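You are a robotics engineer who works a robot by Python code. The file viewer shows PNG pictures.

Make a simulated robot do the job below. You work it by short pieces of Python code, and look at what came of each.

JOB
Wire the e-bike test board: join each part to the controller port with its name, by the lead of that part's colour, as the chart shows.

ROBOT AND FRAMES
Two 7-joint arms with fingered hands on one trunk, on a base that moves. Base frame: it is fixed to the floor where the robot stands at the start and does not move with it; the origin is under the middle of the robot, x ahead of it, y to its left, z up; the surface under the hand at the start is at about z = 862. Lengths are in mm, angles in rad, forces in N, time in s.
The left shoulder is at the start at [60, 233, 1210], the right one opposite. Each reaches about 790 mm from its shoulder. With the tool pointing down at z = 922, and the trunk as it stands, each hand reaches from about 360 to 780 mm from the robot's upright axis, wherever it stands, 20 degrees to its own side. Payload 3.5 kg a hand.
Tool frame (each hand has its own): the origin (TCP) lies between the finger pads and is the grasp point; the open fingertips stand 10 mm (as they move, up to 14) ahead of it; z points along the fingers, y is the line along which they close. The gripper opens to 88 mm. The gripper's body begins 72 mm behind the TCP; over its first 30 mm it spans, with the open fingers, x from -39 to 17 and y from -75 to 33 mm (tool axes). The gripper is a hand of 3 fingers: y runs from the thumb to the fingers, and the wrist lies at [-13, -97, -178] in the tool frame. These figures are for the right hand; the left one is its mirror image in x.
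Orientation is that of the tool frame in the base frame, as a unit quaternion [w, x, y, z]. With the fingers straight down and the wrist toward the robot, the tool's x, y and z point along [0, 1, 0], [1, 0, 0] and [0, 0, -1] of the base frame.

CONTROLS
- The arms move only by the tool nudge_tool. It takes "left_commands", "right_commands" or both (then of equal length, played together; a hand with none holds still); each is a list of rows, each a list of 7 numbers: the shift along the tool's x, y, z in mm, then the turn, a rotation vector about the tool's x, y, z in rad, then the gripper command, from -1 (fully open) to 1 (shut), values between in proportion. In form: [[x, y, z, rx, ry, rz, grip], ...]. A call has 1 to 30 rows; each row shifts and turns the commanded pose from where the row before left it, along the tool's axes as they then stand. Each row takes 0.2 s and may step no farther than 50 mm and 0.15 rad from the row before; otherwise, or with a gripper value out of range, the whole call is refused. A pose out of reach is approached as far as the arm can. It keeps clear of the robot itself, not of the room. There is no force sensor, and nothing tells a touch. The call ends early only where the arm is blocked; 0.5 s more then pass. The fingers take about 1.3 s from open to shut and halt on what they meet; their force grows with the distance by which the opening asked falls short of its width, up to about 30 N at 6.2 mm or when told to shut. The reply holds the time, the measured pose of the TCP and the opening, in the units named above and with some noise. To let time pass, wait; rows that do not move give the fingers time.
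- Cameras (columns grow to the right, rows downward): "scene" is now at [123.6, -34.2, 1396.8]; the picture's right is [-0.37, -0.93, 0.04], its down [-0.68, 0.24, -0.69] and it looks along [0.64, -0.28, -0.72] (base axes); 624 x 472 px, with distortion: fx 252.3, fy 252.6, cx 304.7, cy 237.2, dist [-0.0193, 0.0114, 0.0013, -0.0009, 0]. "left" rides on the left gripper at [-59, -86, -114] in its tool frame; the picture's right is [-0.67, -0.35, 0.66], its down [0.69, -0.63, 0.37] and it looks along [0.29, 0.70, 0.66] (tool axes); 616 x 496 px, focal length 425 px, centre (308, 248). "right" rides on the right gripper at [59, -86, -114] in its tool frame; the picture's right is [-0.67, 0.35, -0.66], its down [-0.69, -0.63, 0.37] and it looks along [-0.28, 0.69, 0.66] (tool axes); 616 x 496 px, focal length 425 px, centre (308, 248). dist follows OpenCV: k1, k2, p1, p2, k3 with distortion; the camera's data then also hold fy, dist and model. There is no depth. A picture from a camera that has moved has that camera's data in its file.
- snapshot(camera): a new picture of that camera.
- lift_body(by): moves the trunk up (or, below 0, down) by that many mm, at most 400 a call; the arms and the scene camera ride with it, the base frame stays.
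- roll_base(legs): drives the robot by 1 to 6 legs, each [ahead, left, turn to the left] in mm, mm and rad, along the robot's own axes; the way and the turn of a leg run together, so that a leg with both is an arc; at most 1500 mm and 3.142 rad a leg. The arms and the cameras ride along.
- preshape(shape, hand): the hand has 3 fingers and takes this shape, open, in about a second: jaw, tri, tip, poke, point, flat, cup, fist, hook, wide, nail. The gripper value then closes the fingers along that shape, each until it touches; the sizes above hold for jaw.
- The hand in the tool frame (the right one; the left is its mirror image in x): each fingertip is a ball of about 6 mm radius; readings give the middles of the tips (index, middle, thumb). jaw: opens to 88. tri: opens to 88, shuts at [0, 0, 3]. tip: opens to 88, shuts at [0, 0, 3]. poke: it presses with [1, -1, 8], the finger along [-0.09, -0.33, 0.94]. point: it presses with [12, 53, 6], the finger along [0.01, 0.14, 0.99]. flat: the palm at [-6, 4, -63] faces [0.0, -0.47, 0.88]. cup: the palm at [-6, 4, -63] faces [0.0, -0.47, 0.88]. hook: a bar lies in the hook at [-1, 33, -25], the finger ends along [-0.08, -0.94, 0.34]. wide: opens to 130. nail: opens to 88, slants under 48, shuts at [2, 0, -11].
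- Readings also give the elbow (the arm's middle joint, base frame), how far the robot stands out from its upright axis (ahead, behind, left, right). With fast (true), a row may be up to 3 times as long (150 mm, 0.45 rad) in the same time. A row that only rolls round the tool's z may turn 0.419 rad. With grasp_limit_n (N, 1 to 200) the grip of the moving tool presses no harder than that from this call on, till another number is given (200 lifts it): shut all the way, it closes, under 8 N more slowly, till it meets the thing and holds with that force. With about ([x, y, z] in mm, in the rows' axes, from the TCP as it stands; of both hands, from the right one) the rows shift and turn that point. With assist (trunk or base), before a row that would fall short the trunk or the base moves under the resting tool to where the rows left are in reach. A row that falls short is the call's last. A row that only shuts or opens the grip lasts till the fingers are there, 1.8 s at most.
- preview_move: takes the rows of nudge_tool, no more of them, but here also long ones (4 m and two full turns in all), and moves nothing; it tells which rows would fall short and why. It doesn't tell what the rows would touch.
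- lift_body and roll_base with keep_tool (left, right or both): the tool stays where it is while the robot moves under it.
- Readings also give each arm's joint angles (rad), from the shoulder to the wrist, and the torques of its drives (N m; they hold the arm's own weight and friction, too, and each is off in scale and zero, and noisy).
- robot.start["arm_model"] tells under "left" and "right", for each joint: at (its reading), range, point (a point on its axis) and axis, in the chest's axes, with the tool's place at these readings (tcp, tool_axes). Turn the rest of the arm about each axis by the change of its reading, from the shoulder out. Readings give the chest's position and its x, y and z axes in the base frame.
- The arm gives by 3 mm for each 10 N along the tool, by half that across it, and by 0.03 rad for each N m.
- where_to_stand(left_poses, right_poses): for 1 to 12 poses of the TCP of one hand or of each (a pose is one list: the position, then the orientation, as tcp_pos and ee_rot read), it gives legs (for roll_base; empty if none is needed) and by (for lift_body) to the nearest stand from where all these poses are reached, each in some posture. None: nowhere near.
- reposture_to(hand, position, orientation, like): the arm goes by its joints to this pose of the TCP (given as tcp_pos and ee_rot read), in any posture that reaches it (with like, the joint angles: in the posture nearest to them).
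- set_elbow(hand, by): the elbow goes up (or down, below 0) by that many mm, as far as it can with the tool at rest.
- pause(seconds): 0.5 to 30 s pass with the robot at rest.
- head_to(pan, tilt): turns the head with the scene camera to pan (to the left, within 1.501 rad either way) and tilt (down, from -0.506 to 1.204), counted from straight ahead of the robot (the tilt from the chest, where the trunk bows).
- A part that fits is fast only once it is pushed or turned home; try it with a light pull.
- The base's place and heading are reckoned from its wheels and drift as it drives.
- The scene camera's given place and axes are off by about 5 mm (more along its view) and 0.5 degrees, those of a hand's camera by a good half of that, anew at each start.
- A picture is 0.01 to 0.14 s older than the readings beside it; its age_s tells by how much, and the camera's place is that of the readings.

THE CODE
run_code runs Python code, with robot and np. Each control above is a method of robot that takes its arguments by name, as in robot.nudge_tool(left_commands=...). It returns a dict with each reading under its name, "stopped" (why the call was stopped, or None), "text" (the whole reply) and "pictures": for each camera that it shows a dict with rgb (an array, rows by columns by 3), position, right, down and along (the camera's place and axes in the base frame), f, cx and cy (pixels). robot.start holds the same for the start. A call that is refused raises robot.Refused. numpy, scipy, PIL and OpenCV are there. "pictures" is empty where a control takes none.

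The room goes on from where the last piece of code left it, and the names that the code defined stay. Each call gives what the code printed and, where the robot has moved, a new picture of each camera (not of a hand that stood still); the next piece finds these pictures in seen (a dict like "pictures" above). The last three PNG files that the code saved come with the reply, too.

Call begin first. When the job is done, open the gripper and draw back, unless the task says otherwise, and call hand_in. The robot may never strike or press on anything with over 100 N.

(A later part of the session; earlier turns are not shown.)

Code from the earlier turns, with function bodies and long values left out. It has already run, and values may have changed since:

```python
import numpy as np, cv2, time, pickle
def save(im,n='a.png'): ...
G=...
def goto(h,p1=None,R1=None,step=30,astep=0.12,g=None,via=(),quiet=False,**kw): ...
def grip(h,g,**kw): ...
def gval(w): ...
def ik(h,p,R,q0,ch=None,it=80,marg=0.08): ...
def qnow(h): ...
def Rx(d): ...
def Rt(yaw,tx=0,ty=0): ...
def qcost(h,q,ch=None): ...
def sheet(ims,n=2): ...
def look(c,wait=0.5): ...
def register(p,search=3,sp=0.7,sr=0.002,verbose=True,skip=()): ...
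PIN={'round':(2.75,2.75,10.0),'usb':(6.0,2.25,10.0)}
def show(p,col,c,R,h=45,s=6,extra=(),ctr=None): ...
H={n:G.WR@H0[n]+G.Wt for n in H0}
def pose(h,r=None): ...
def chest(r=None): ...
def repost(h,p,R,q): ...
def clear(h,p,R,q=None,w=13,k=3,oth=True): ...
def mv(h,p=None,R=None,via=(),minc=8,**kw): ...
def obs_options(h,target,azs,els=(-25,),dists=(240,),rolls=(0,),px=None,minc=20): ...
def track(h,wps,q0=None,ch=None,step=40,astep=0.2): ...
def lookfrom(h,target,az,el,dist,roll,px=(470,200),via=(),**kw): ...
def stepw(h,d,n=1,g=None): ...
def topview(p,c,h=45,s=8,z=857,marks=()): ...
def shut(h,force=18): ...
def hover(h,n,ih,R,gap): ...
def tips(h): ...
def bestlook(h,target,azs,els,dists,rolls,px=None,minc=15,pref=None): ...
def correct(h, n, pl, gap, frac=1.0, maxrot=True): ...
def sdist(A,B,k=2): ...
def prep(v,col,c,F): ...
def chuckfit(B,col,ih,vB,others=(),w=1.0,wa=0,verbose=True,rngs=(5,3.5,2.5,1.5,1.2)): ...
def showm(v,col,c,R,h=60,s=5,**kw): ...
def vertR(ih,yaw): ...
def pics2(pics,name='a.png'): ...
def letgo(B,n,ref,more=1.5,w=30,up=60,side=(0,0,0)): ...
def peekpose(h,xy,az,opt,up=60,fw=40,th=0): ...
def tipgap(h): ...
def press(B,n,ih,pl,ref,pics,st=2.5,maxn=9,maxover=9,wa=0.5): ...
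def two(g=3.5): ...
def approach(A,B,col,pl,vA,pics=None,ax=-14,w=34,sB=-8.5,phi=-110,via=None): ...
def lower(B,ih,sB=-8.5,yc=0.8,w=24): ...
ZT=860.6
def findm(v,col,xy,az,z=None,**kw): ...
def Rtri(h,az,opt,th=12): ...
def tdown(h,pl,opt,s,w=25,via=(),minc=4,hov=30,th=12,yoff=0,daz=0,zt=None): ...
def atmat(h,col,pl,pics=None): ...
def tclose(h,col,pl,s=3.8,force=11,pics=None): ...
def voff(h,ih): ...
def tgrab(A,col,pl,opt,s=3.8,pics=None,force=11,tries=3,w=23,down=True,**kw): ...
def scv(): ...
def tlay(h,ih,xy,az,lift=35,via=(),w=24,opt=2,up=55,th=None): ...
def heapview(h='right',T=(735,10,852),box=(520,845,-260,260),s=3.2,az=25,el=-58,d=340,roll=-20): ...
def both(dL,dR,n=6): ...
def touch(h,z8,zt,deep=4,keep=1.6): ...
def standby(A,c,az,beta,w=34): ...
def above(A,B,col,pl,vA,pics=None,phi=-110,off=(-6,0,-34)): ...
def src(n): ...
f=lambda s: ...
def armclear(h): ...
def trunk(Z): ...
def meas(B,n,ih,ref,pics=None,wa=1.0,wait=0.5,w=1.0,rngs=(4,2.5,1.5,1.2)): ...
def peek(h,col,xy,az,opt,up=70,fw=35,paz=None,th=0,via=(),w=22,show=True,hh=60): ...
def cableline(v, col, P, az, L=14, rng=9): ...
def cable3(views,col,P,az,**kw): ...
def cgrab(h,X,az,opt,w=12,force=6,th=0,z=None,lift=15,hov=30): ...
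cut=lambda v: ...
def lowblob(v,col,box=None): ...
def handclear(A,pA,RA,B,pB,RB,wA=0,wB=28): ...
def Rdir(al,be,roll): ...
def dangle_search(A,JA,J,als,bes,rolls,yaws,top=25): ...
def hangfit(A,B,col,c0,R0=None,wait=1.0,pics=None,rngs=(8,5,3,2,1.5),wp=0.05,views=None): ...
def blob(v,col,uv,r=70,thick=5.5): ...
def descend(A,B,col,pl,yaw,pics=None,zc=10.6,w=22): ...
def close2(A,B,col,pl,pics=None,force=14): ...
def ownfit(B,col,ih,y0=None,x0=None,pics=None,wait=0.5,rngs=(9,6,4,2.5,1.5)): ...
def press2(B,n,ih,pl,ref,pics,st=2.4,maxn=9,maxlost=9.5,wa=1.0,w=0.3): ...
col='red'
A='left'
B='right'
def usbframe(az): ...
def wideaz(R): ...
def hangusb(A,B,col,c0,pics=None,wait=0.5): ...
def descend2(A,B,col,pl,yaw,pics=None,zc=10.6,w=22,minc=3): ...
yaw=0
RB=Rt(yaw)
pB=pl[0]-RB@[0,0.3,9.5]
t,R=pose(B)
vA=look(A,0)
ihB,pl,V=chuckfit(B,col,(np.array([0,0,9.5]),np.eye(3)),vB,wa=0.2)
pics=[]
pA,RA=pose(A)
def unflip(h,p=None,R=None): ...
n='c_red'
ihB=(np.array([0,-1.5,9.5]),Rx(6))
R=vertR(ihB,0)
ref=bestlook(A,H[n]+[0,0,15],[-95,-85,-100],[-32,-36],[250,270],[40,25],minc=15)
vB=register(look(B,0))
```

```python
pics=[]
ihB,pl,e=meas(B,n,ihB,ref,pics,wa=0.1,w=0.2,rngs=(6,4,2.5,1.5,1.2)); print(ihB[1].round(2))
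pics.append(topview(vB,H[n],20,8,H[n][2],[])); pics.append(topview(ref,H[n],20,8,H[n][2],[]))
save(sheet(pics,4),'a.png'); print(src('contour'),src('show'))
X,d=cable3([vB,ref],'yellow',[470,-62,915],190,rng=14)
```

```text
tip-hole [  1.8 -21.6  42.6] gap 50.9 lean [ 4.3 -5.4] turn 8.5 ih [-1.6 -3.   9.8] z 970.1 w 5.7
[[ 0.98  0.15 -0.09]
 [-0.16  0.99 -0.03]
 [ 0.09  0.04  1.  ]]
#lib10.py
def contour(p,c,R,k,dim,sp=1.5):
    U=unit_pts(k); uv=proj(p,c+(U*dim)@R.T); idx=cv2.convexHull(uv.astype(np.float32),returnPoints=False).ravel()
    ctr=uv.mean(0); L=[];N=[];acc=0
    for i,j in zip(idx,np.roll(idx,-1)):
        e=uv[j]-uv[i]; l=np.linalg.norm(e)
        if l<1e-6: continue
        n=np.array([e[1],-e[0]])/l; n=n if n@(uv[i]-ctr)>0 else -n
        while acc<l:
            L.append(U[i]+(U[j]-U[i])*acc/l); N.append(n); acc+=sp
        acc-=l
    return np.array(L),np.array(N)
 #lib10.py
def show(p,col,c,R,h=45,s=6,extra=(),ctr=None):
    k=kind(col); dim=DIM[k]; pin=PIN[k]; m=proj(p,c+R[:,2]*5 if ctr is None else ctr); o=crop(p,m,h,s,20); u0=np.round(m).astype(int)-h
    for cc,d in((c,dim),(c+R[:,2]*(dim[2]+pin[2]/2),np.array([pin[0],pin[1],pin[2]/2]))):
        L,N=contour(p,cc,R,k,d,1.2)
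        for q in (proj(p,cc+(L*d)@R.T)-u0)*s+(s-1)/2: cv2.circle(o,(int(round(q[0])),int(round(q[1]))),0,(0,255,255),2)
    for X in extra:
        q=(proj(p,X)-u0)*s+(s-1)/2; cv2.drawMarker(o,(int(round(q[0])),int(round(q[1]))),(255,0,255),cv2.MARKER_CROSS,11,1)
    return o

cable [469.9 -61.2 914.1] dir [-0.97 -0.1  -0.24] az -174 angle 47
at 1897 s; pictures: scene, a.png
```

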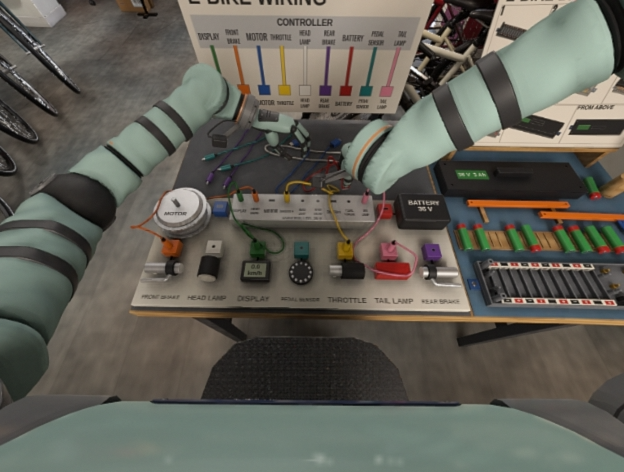

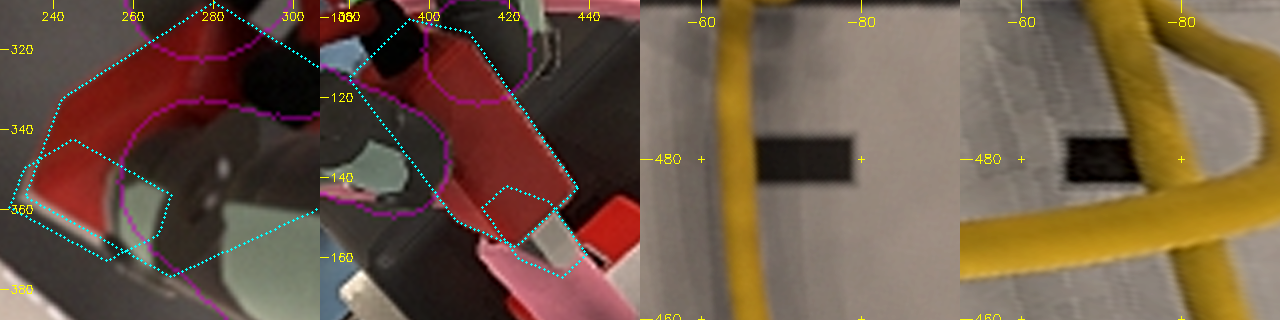

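```python
print(PIN)
o=obs_options(A,H[n]+[0,0,8],[-100,-85,-75,-65],[-18,-23],[230,260],[55,40,25],px=(470,200),minc=12)
for c in sorted(o,key=lambda c:c[0])[:20]: print(round(c[0],2),c[1:5],c[5].round(),c[7])
```

```text
{'round': (2.75, 2.75, 9.5), 'usb': (6.0, 2.25, 10.0)}
0.0 (-75, -23, 260, 55) [512.  49. 965.] (35.1, 'ttip', 'rel_c_yellow')
0.02 (-75, -23, 260, 40) [512.  56. 950.] (26.6, 'itip', 'rel_c_yellow')
0.05 (-85, -23, 260, 55) [533.  42. 965.] (48.2, 'itip', 'rel_c_yellow')
0.09 (-75, -23, 230, 55) [520.  23. 954.] (30.1, 'tdip', 'rel_c_yellow')
0.11 (-85, -23, 260, 40) [534.  48. 950.] (43.4, 'itip', 'rel_c_yellow')
0.14 (-85, -23, 230, 55) [536.  14. 954.] (43.4, 'cam', 'rel_c_green')
0.18 (-75, -23, 230, 40) [519.  29. 938.] (23.8, 'ttip', 'plug_c_yellow')
0.2 (-75, -23, 260, 25) [507.  61. 935.] (13.6, 'tmcp', 'rel_c_orange')
0.22 (-85, -23, 230, 40) [536.  21. 938.] (41.1, 'tdip', 'plug_c_yellow')
0.31 (-85, -23, 260, 25) [530.  55. 935.] (35.0, 'tmcp', 'rel_c_orange')
0.34 (-75, -23, 230, 25) [515.  35. 923.] (15.9, 'ttip', 'plug_c_yellow')
0.41 (-85, -23, 230, 25) [533.  27. 923.] (30.4, 'ttip', 'ctrl')
0.47 (-75, -18, 260, 55) [511.  54. 956.] (27.6, 'itip', 'rel_c_yellow')
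0.48 (-85, -18, 260, 55) [533.  47. 956.] (41.9, 'arm11', 'axle')
0.49 (-85, -18, 230, 55) [535.  18. 946.] (27.2, 'cam', 'rel_c_green')
0.5 (-100, -23, 230, 55) [556.  -3. 954.] (47.2, 'cam', 'rel_c_green')
0.54 (-75, -18, 260, 40) [511.  59. 940.] (14.6, 'tmcp', 'rel_c_orange')
0.55 (-75, -18, 230, 55) [519.  27. 946.] (25.7, 'tdip', 'rel_c_yellow')
0.62 (-100, -23, 260, 55) [561.  24. 965.] (60.9, 'arm8', 'axle')
0.64 (-85, -18, 230, 40) [536.  24. 930.] (23.6, 'arm11', 'axle')
at 1897 s; pictures: none, as the robot has not moved
```

```python
pics=[]
H0=H[n].copy()
ref=lookfrom(A,H[n]+[0,0,8],-80,-23,262,52)
H[n]=H0+[0,-9,0]
try: correct(B,n,pl,10,frac=0.9)
finally: H[n]=H0
ihB,pl,e=meas(B,n,ihB,ref,pics,wa=0.2,w=0.1); print(ihB[1].round(2),tips(B))
pics2(pics)
```

```text
q [ 0.85  0.78 -0.64  1.63  2.14 -0.97 -0.78]
left reg 6 rms 0.20 d [-0.14  0.41  0.94] [-2.37 -1.2   1.63]
tip-hole [ 0.6 -7.6 10.4] gap 18.9 lean [ 1.9 -3.1] turn -0.2 ih [-0.8 -3.3  9.2] z 938.0 w 5.7
[[ 0.98  0.13 -0.13]
 [-0.13  0.99  0.  ]
 [ 0.13  0.02  0.99]] w 5.7 i [8.1 7.1 3.9] m [-8.8  9.   2.9] t [ -0.3 -10.2   2. ]
at 1901 s; pictures: scene, right, left, a.png
```

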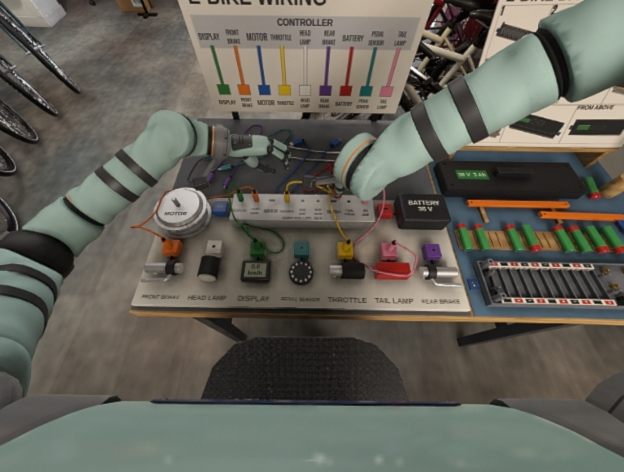

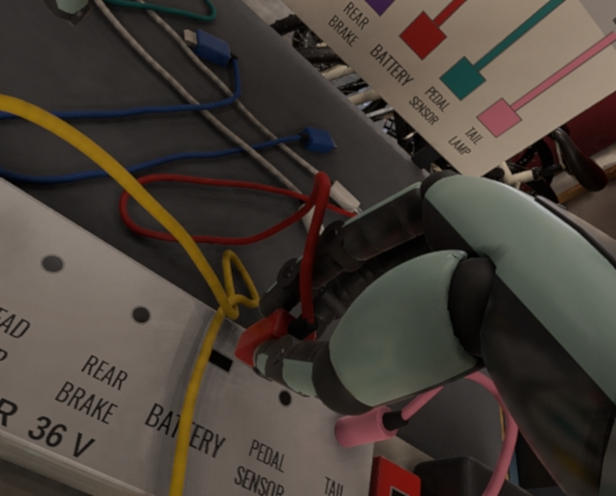

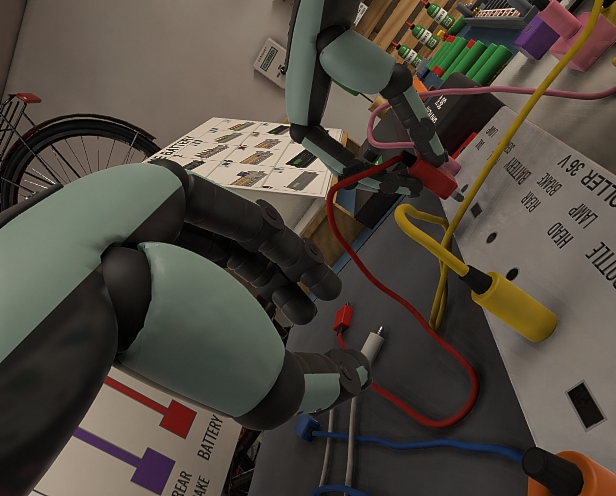

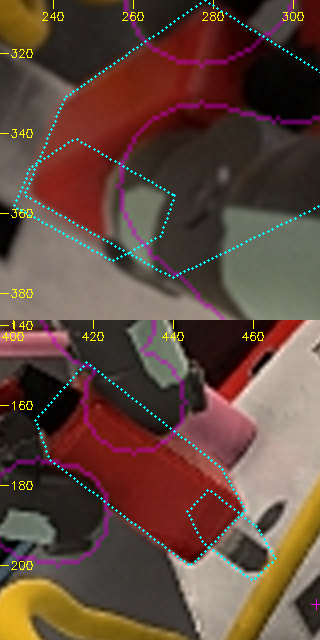

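```python
pics=[]
correct(B,n,pl,5,frac=0.7)
ihB,pl,e=meas(B,n,ihB,ref,pics,wa=0.3,w=0.1)
correct(B,n,pl,3,frac=0.5)
ihB,pl,e=meas(B,n,ihB,ref,pics,wa=0.3,w=0.1)
def slotview(v,n,pl,h=28,s=8):
    cs=[H[n]+[a*2.85,b*6.7,0] for a in(-1,1) for b in(-1,1)]; return show(v,n[2:],*pl,h=h,s=s,extra=cs,ctr=H[n]+[0,0,5])
save(sheet([slotview(v,n,pl) for v in G.V],2),'b.png'); pics2(pics)
```

```text
tip-hole [-1.2  0.   5.3] gap 13.8 lean [-0.6  0.2] turn -1.1 ih [-0.4 -4.2  8.4] z 933.0 w 5.7
tip-hole [0.2 0.1 3.8] gap 12.3 lean [0.4 1.3] turn -1.3 ih [-0.7 -3.9  8.2] z 930.6 w 5.7
at 1903 s; pictures: scene, right, b.png, a.png
```

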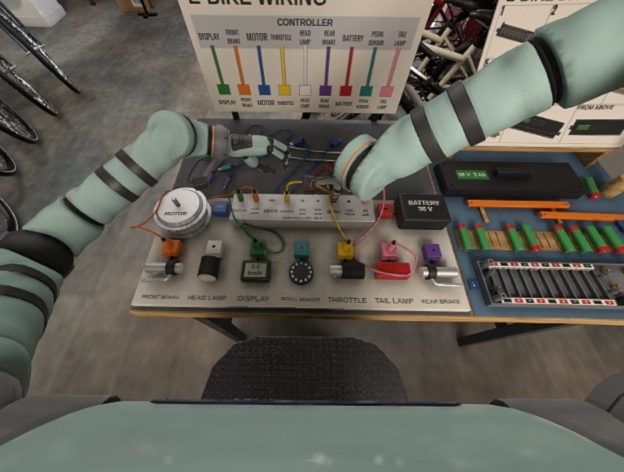

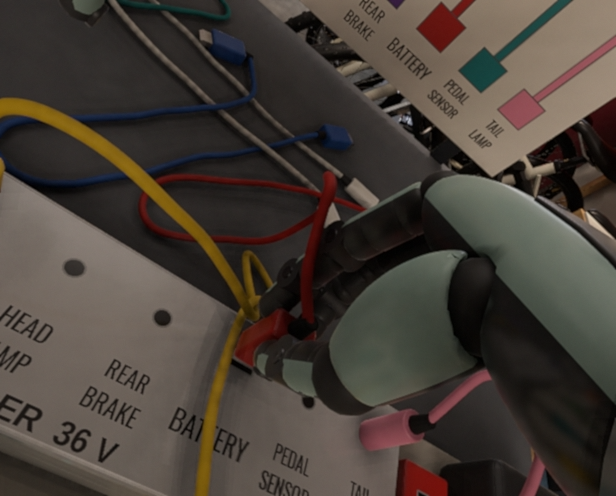

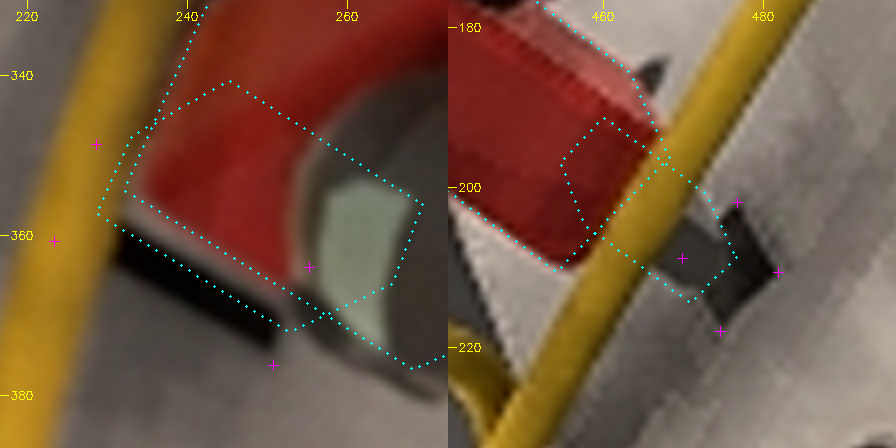

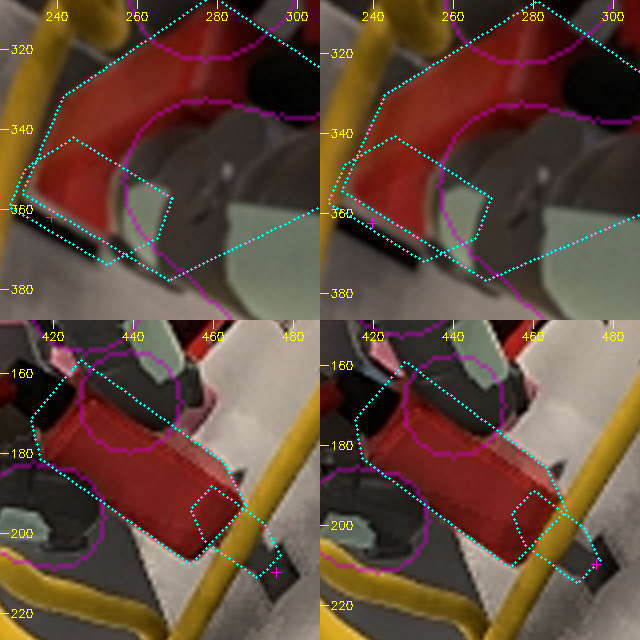

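```python
pics=[]; sv=[]
z0=pose(B)[0][2]; cmd=0
for k in range(3):
    stepw(B,[0,0,-2.0] if k else [-e[0],-e[1],-2.0],2); cmd+=2
    ihB,pl,e=meas(B,n,ihB,ref,None,wa=0.5,w=0.1); sv+=[slotview(v,n,pl,h=28,s=6) for v in G.V]
pics2(sv)
```

```text
tip-hole [0.7 0.1 2.3] gap 10.8 lean [1.  0.6] turn -1.5 ih [-0.5 -4.2  7.7] z 929.1 w 5.7
tip-hole [ 0.5 -0.3 -0.5] gap 8.0 lean [ 0.9 -0.3] turn -1.4 ih [-1.1 -3.   9.2] z 927.4 w 5.7
tip-hole [ 0.5 -0.4 -1.9] gap 6.6 lean [-1.2  0.6] turn -1.3 ih [-1.1 -3.   9.2] z 925.8 w 5.7
at 1907 s; pictures: scene, right, a.png
```

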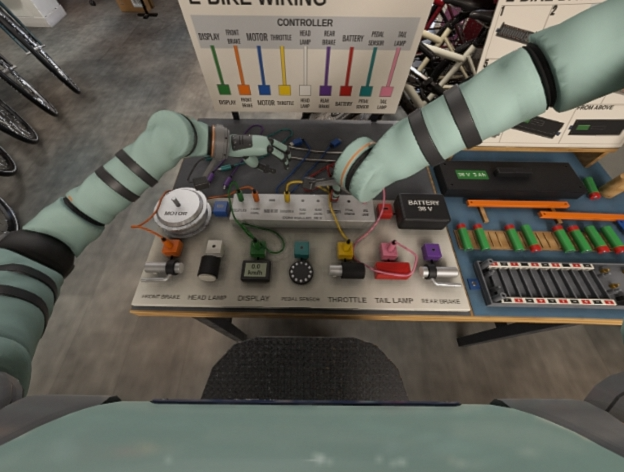

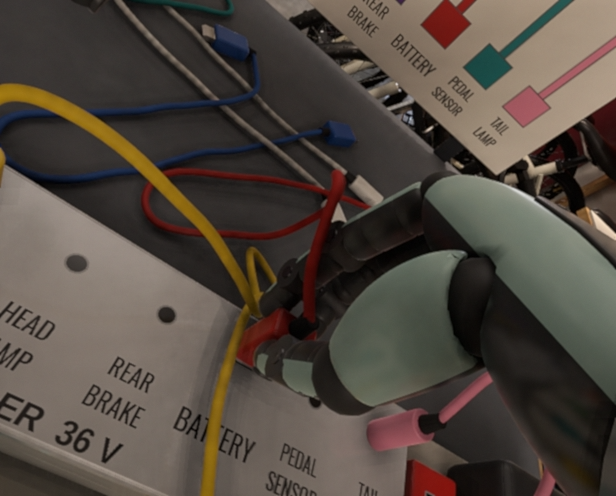

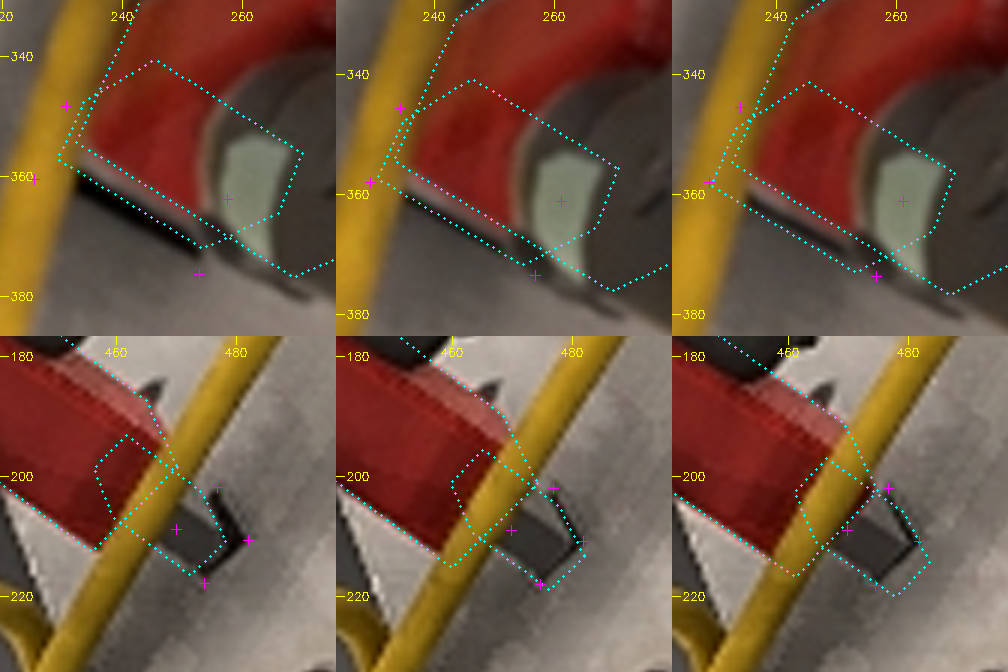

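```python
pics=[]
ihB,pl=press2(B,n,ihB,pl,ref,pics,st=2.2,wa=0.7,w=0.1,maxlost=9)
pics2(pics)
```

```text
tip-hole [ 0.1  0.4 -2.5] gap 6.0 lean [-0.4  0.2] turn -1.4 ih [-0.8 -3.5  8.3] z 924.2 w 5.8
      over 0.6 lost 1.5 gap 18.1
tip-hole [ 0.2  0.1 -3.1] gap 5.4 lean [-0.3 -0.4] turn -1.3 ih [-0.7 -3.5  8.1] z 923.9 w 5.8
      over 2.5 lost 3.2 gap 18.1
tip-hole [-0.   0.3 -3.8] gap 4.7 lean [-1.  -1.3] turn -1.2 ih [-0.9 -3.6  8. ] z 922.5 w 6.1
      over 3.3 lost 4.6 gap 18.1
tip-hole [ 0.1 -0.1 -7.7] gap 0.8 lean [-0.8 -0.8] turn -1.8 ih [-1.2 -3.   8.5] z 919.0 w 6.1
      over 2.0 lost 2.9 gap 18.1
tip-hole [ 0.2  0.  -8.3] gap 0.2 lean [-0.3 -0.1] turn -1.7 ih [-1.1 -2.9  8.2] z 918.6 w 6.2
      over 3.8 lost 4.6 gap 18.1
at 1913 s; pictures: scene, right, a.png
```

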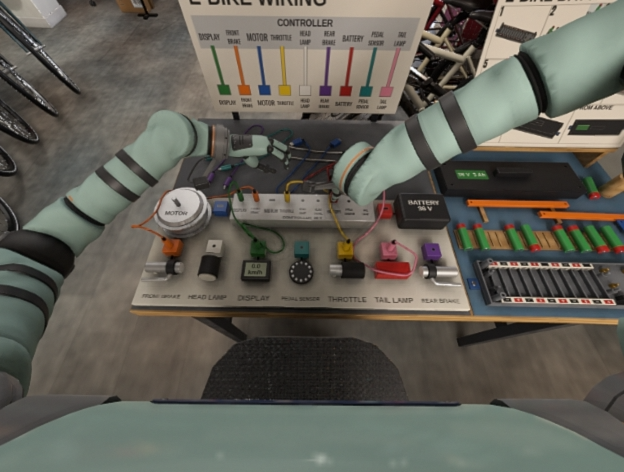

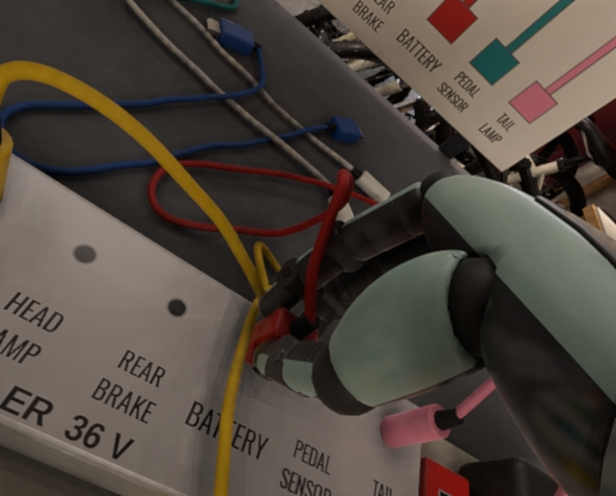

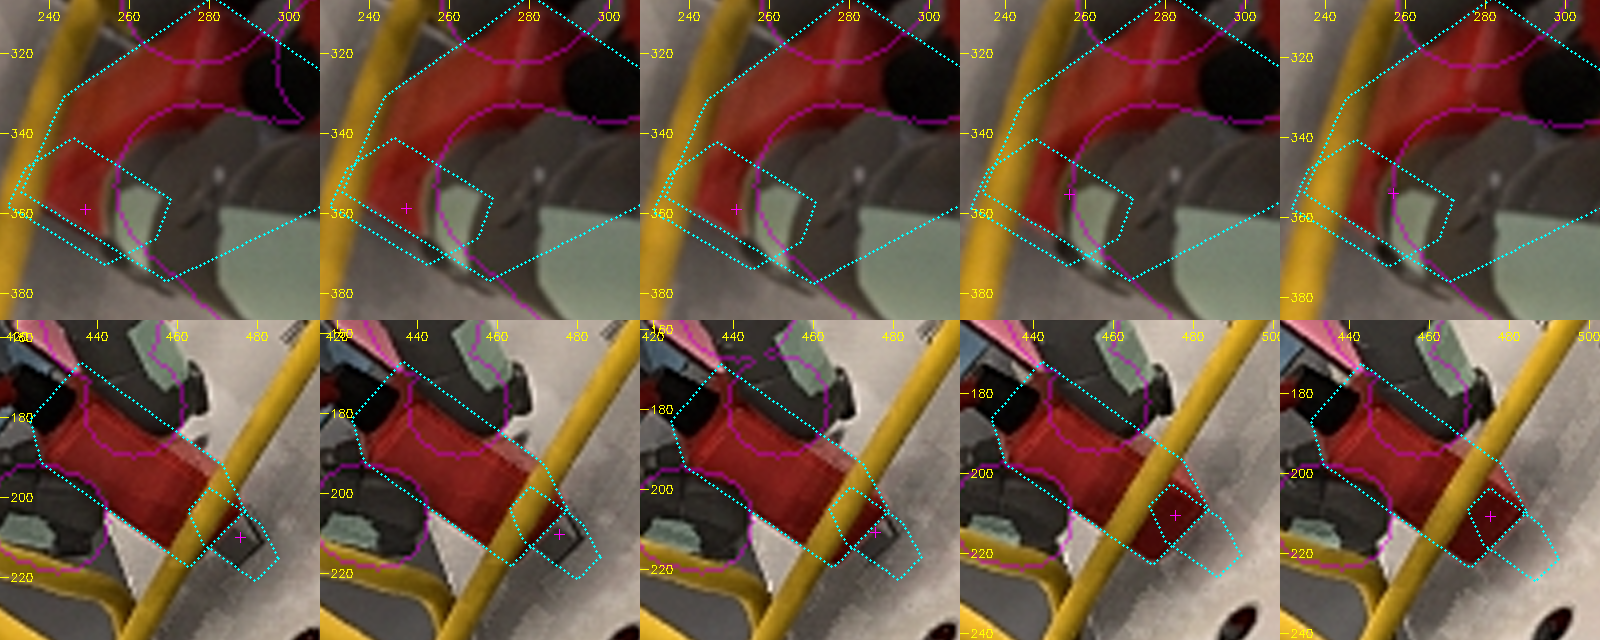

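```python
ims=letgo(B,n,ref,more=2.5,w=26,side=(-15,0,0),up=75)
save(sheet(ims,2),'a.png'); save(scv(),'b.png')
```

```text
red c [479.96 -72.2  910.53] axis [0.001, -0.002, -1.0] az -57.6 n [(61, 144), (70, 102)] mad 0.22 
c_red seat gap 0.12
at 1918 s; pictures: scene, right, a.png, b.png
```

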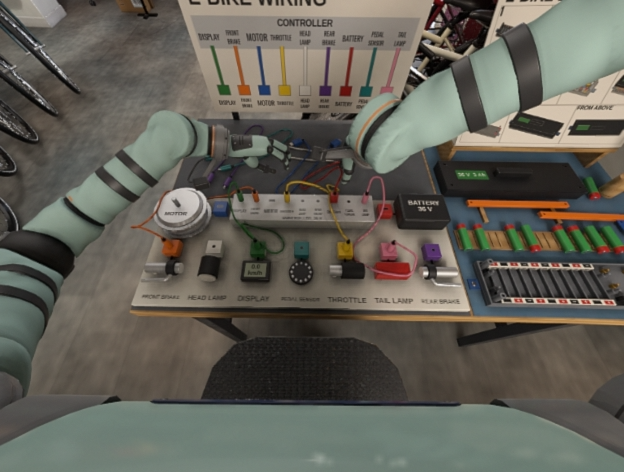

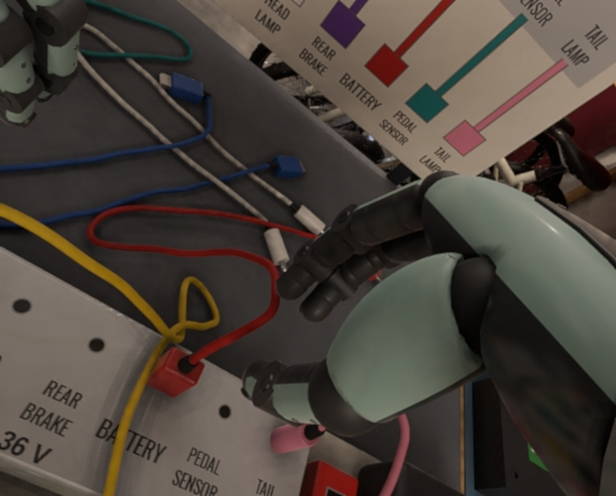

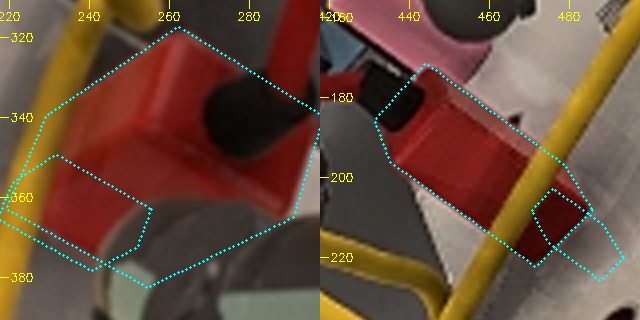

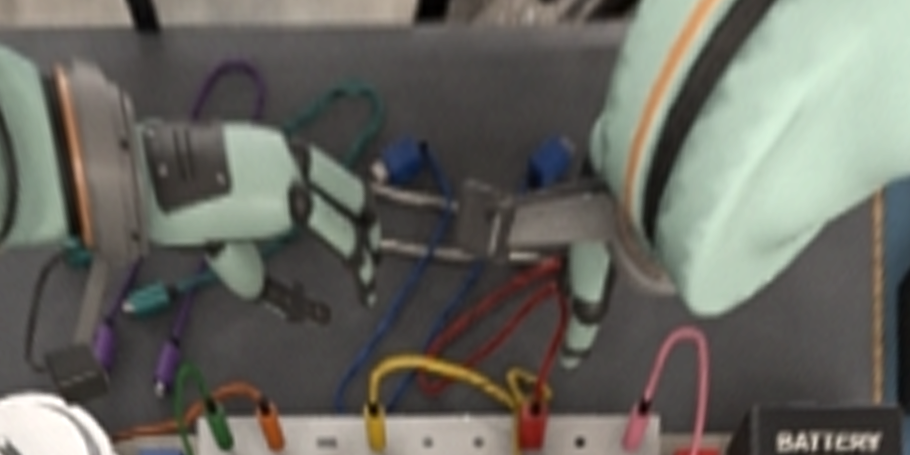

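```python
pA,RA=pose('left'); mv('left',[540,200,1080],Rt(-50),via=[(pA+[0,10,70],RA)],quiet=True)
vR=heapview('right',T=(640,-90,852),box=(490,790,-330,100),s=3.4,d=320)
save(scv(),'b.png')
```

```text
at 1924 s; pictures: scene, right, left, a.png, b.png
```

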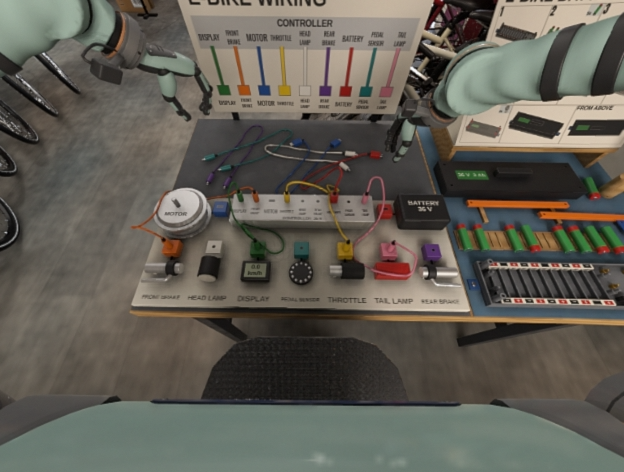

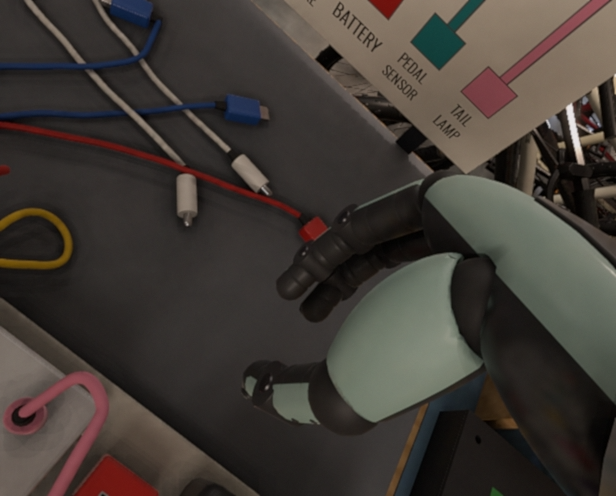

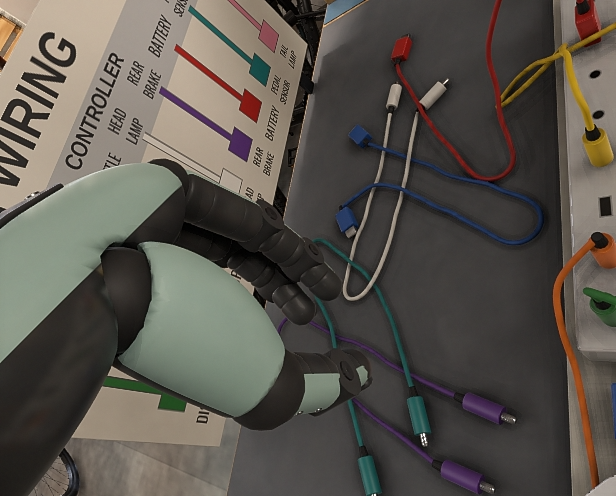

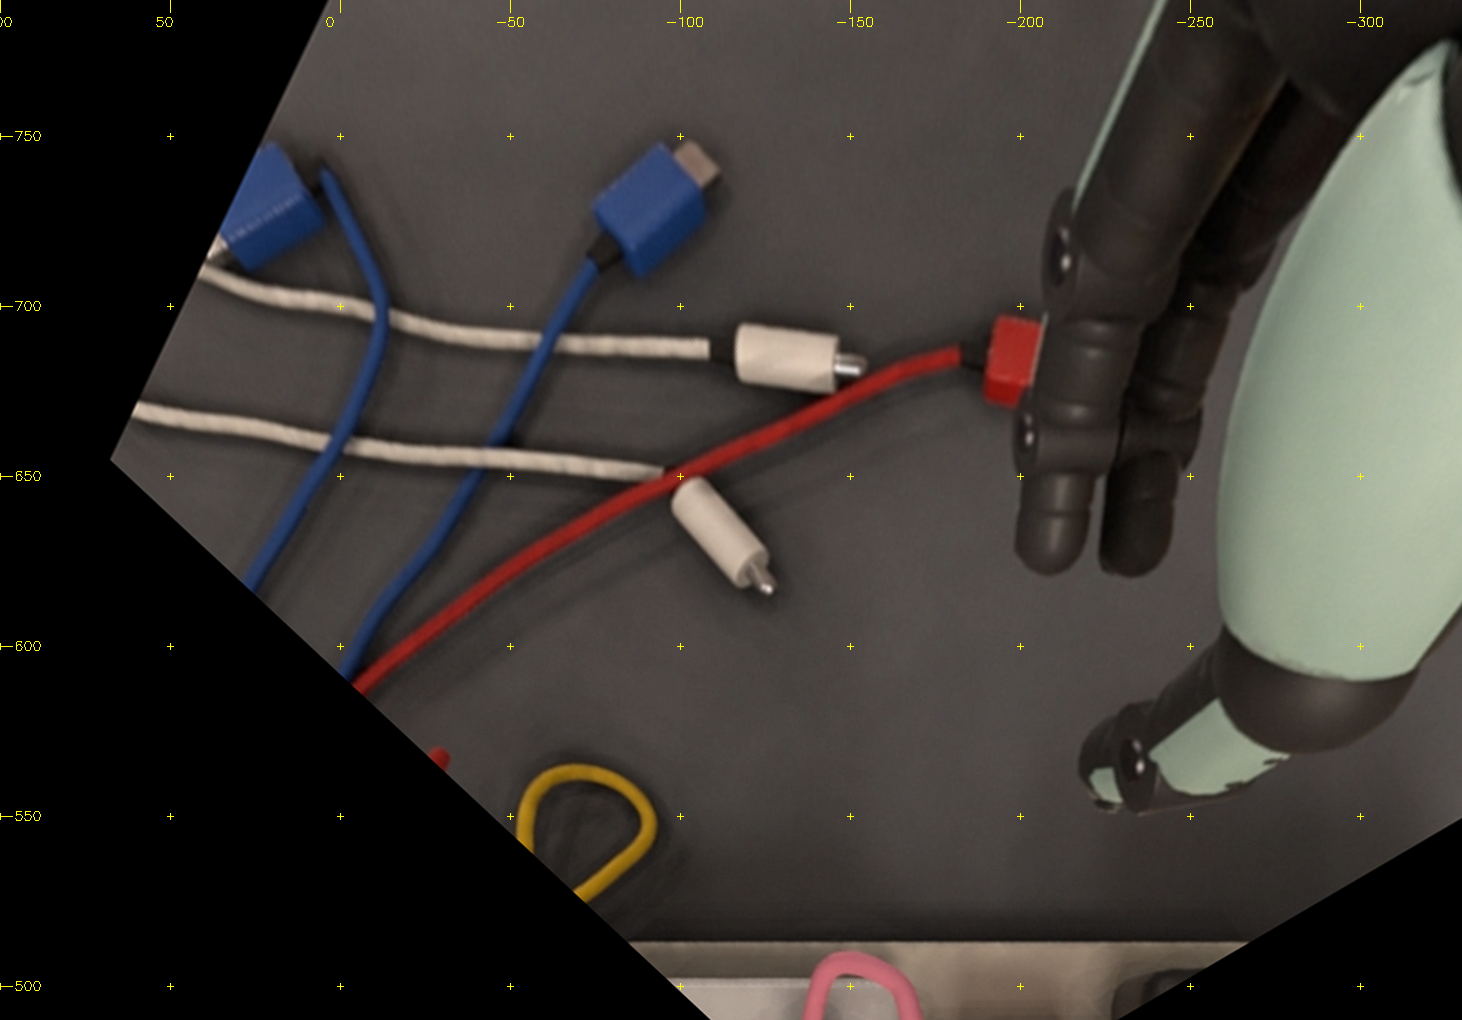

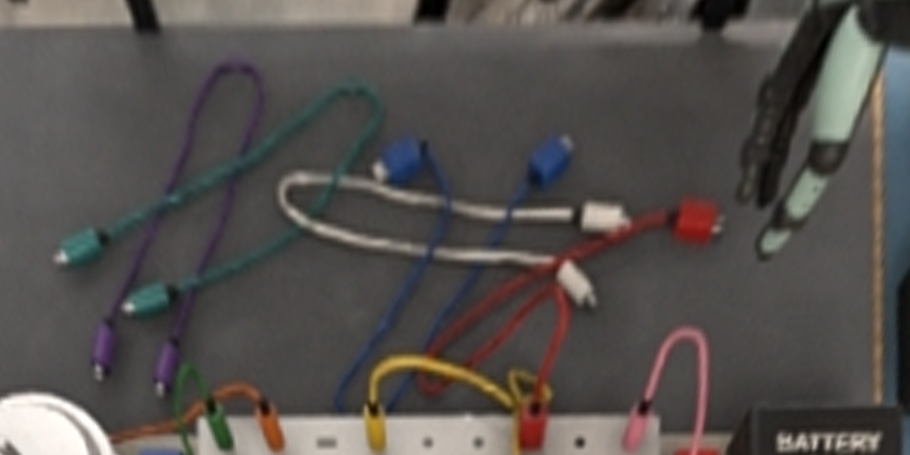

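```python
def test(h,p,R,lab=''):
    p=np.array(p,float); t=track(h,[(p+[0,0,60],R),(p,R)]); print(lab,h,p.round(),None if t is None else (round(qcost(h,t[-1]),2),np.round(t[-1],2),clear(h,p,R,t[-1],k=1,oth=False)))
print(chest()[0])
for yaw in(0,-10): test('left',[470,-196.6,906],Rt(yaw),'s_red yaw %d'%yaw)
test('right',[470,-196.6,906],Rt(0),'s_red')
for xy,az in(((600,-128),250),((590,-100),260),((600,-150),230),((640,-110),280)): test('left',[*xy,861],Rtri('left',az,1,0),'pinch %d'%az)
print(H['s_red'])
```

```text
[   4.74  -12.33 1173.8 ]
s_red yaw 0 left [ 470. -197.  906.] (np.float64(0.74), array([ 1.66, -0.05, -1.48,  1.16,  1.36, -1.64,  2.16]), [(12.8, 'itip', 's_red')])
s_red yaw -10 left [ 470. -197.  906.] (np.float64(0.56), array([ 1.62,  0.01, -1.45,  1.23,  1.27, -1.55,  1.97]), [(12.8, 'itip', 's_red')])
s_red right [ 470. -197.  906.] (np.float64(0.74), array([ 1.74,  1.13, -1.97,  2.16,  0.99, -1.14,  2.14]), [(12.8, 'itip', 's_red')])
pinch 250 left [ 600. -128.  861.] (np.float64(0.96), array([ 1.45,  0.07, -1.32,  0.82,  1.11, -1.04,  1.19]), [(2.3, 'ttip', 'table')])
pinch 260 left [ 590. -100.  861.] (np.float64(0.12), array([ 1.43,  0.16, -1.35,  1.01,  1.06, -1.22,  1.52]), [(2.3, 'ttip', 'table')])
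pinch 230 left [ 600. -150.  861.] (np.float64(1.78), array([ 1.45,  0.01, -1.23,  0.64,  1.34, -0.85,  0.51]), [(2.3, 'ttip', 'table')])
pinch 280 left [ 640. -110.  861.] None
[ 470.   -196.59  884.35]
at 1924 s; pictures: none, as the robot has not moved
```

```python
trunk(1140)
pl=peek('right','red',(685,-205),-95,2,w=28)
```

```text
trunk [  16.  -10. 1141.] (245.3, 'arm1', 'parts') (168.2, 'arm13', 'stand')
red at [ 678.67 -203.48  858.33] az -101.1 sc [133, 133, 133, 133]
at 1928 s; pictures: scene, right, b.png
```

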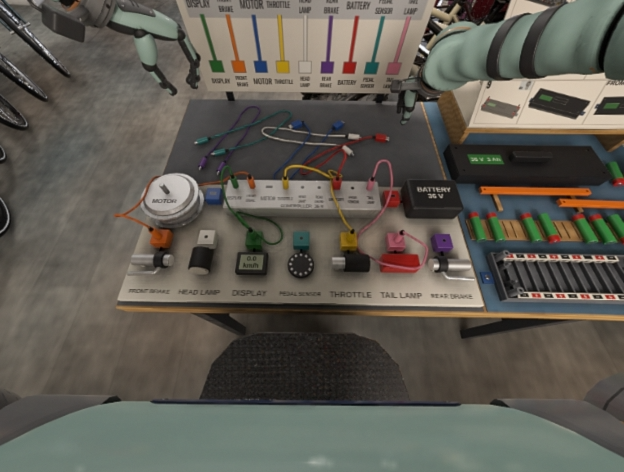

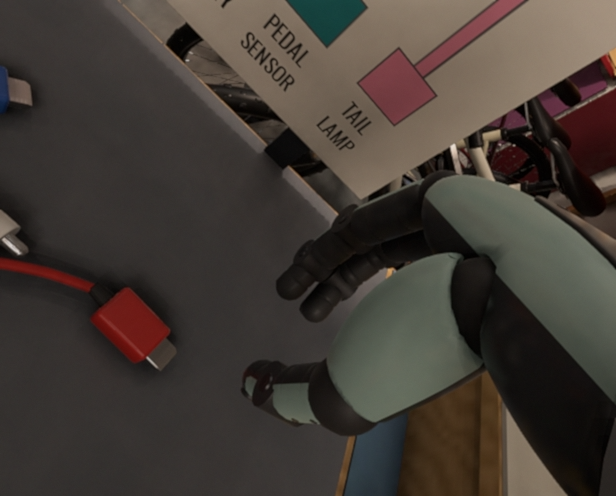

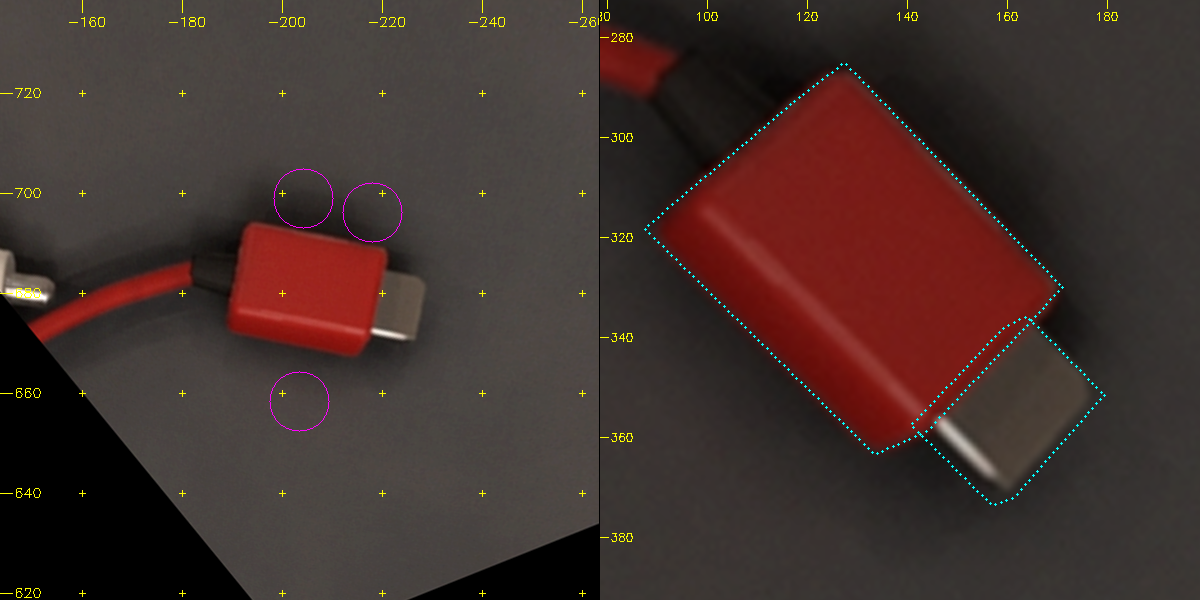

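```python
cgrab('right',pl[0],-101,2,w=28,force=11,lift=14); print(tipgap('right'))
p,R=pose('right'); goto('right',p+[0,0,30],R,step=10,quiet=True)
R=Rtri('right',-98,2,0); pn=np.array([588,-178,ZT+1.0])
mv('right',pn+[0,0,40],R,step=12,quiet=True); goto('right',pn+[0,0,8],R,step=10,quiet=True); goto('right',pn,R,step=4,quiet=True); grip('right',gval(30)); goto('right',pn+[0,0,70],R,step=10,quiet=True)
v1=register(look('right'),verbose=False)
mv('right',[540,-340,1060],Rt(30),quiet=True)
P=[590,-108,856]
p,R=peekpose('left',P,245,1,up=85,fw=30); mv('left',p,R,quiet=True); v2=register(look('left'),verbose=False); print(qnow('left'),armclear('left'))
save(sheet([topview(v1,P,75,5,856,[]),topview(v2,P,75,5,856,[])]),'a.png')
```

```text
touch at 861.0 over 4.4 now 861.0
   down err [-2.03 -0.69  0.4 ] [ 1.82  0.72 -2.13  1.24  1.43 -0.74  1.68]
width 13.8 [[6.9, 11.8, 3.2], [-7.8, 12.1, 3.0], [0.3, -13.8, 2.5]]
w 13.8 i [ 6.9 11.8  3.2] m [-7.8 12.1  3. ] t [  0.3 -13.8   2.5]
(np.float64(25.75), np.float64(-0.9250000000000007))
[ 1.61  0.41 -1.25  1.26  1.38 -1.27  1.19] (139.5, 'arm12', 'rel_c_yellow')
at 1952 s; pictures: scene, right, left, b.png, a.png
```

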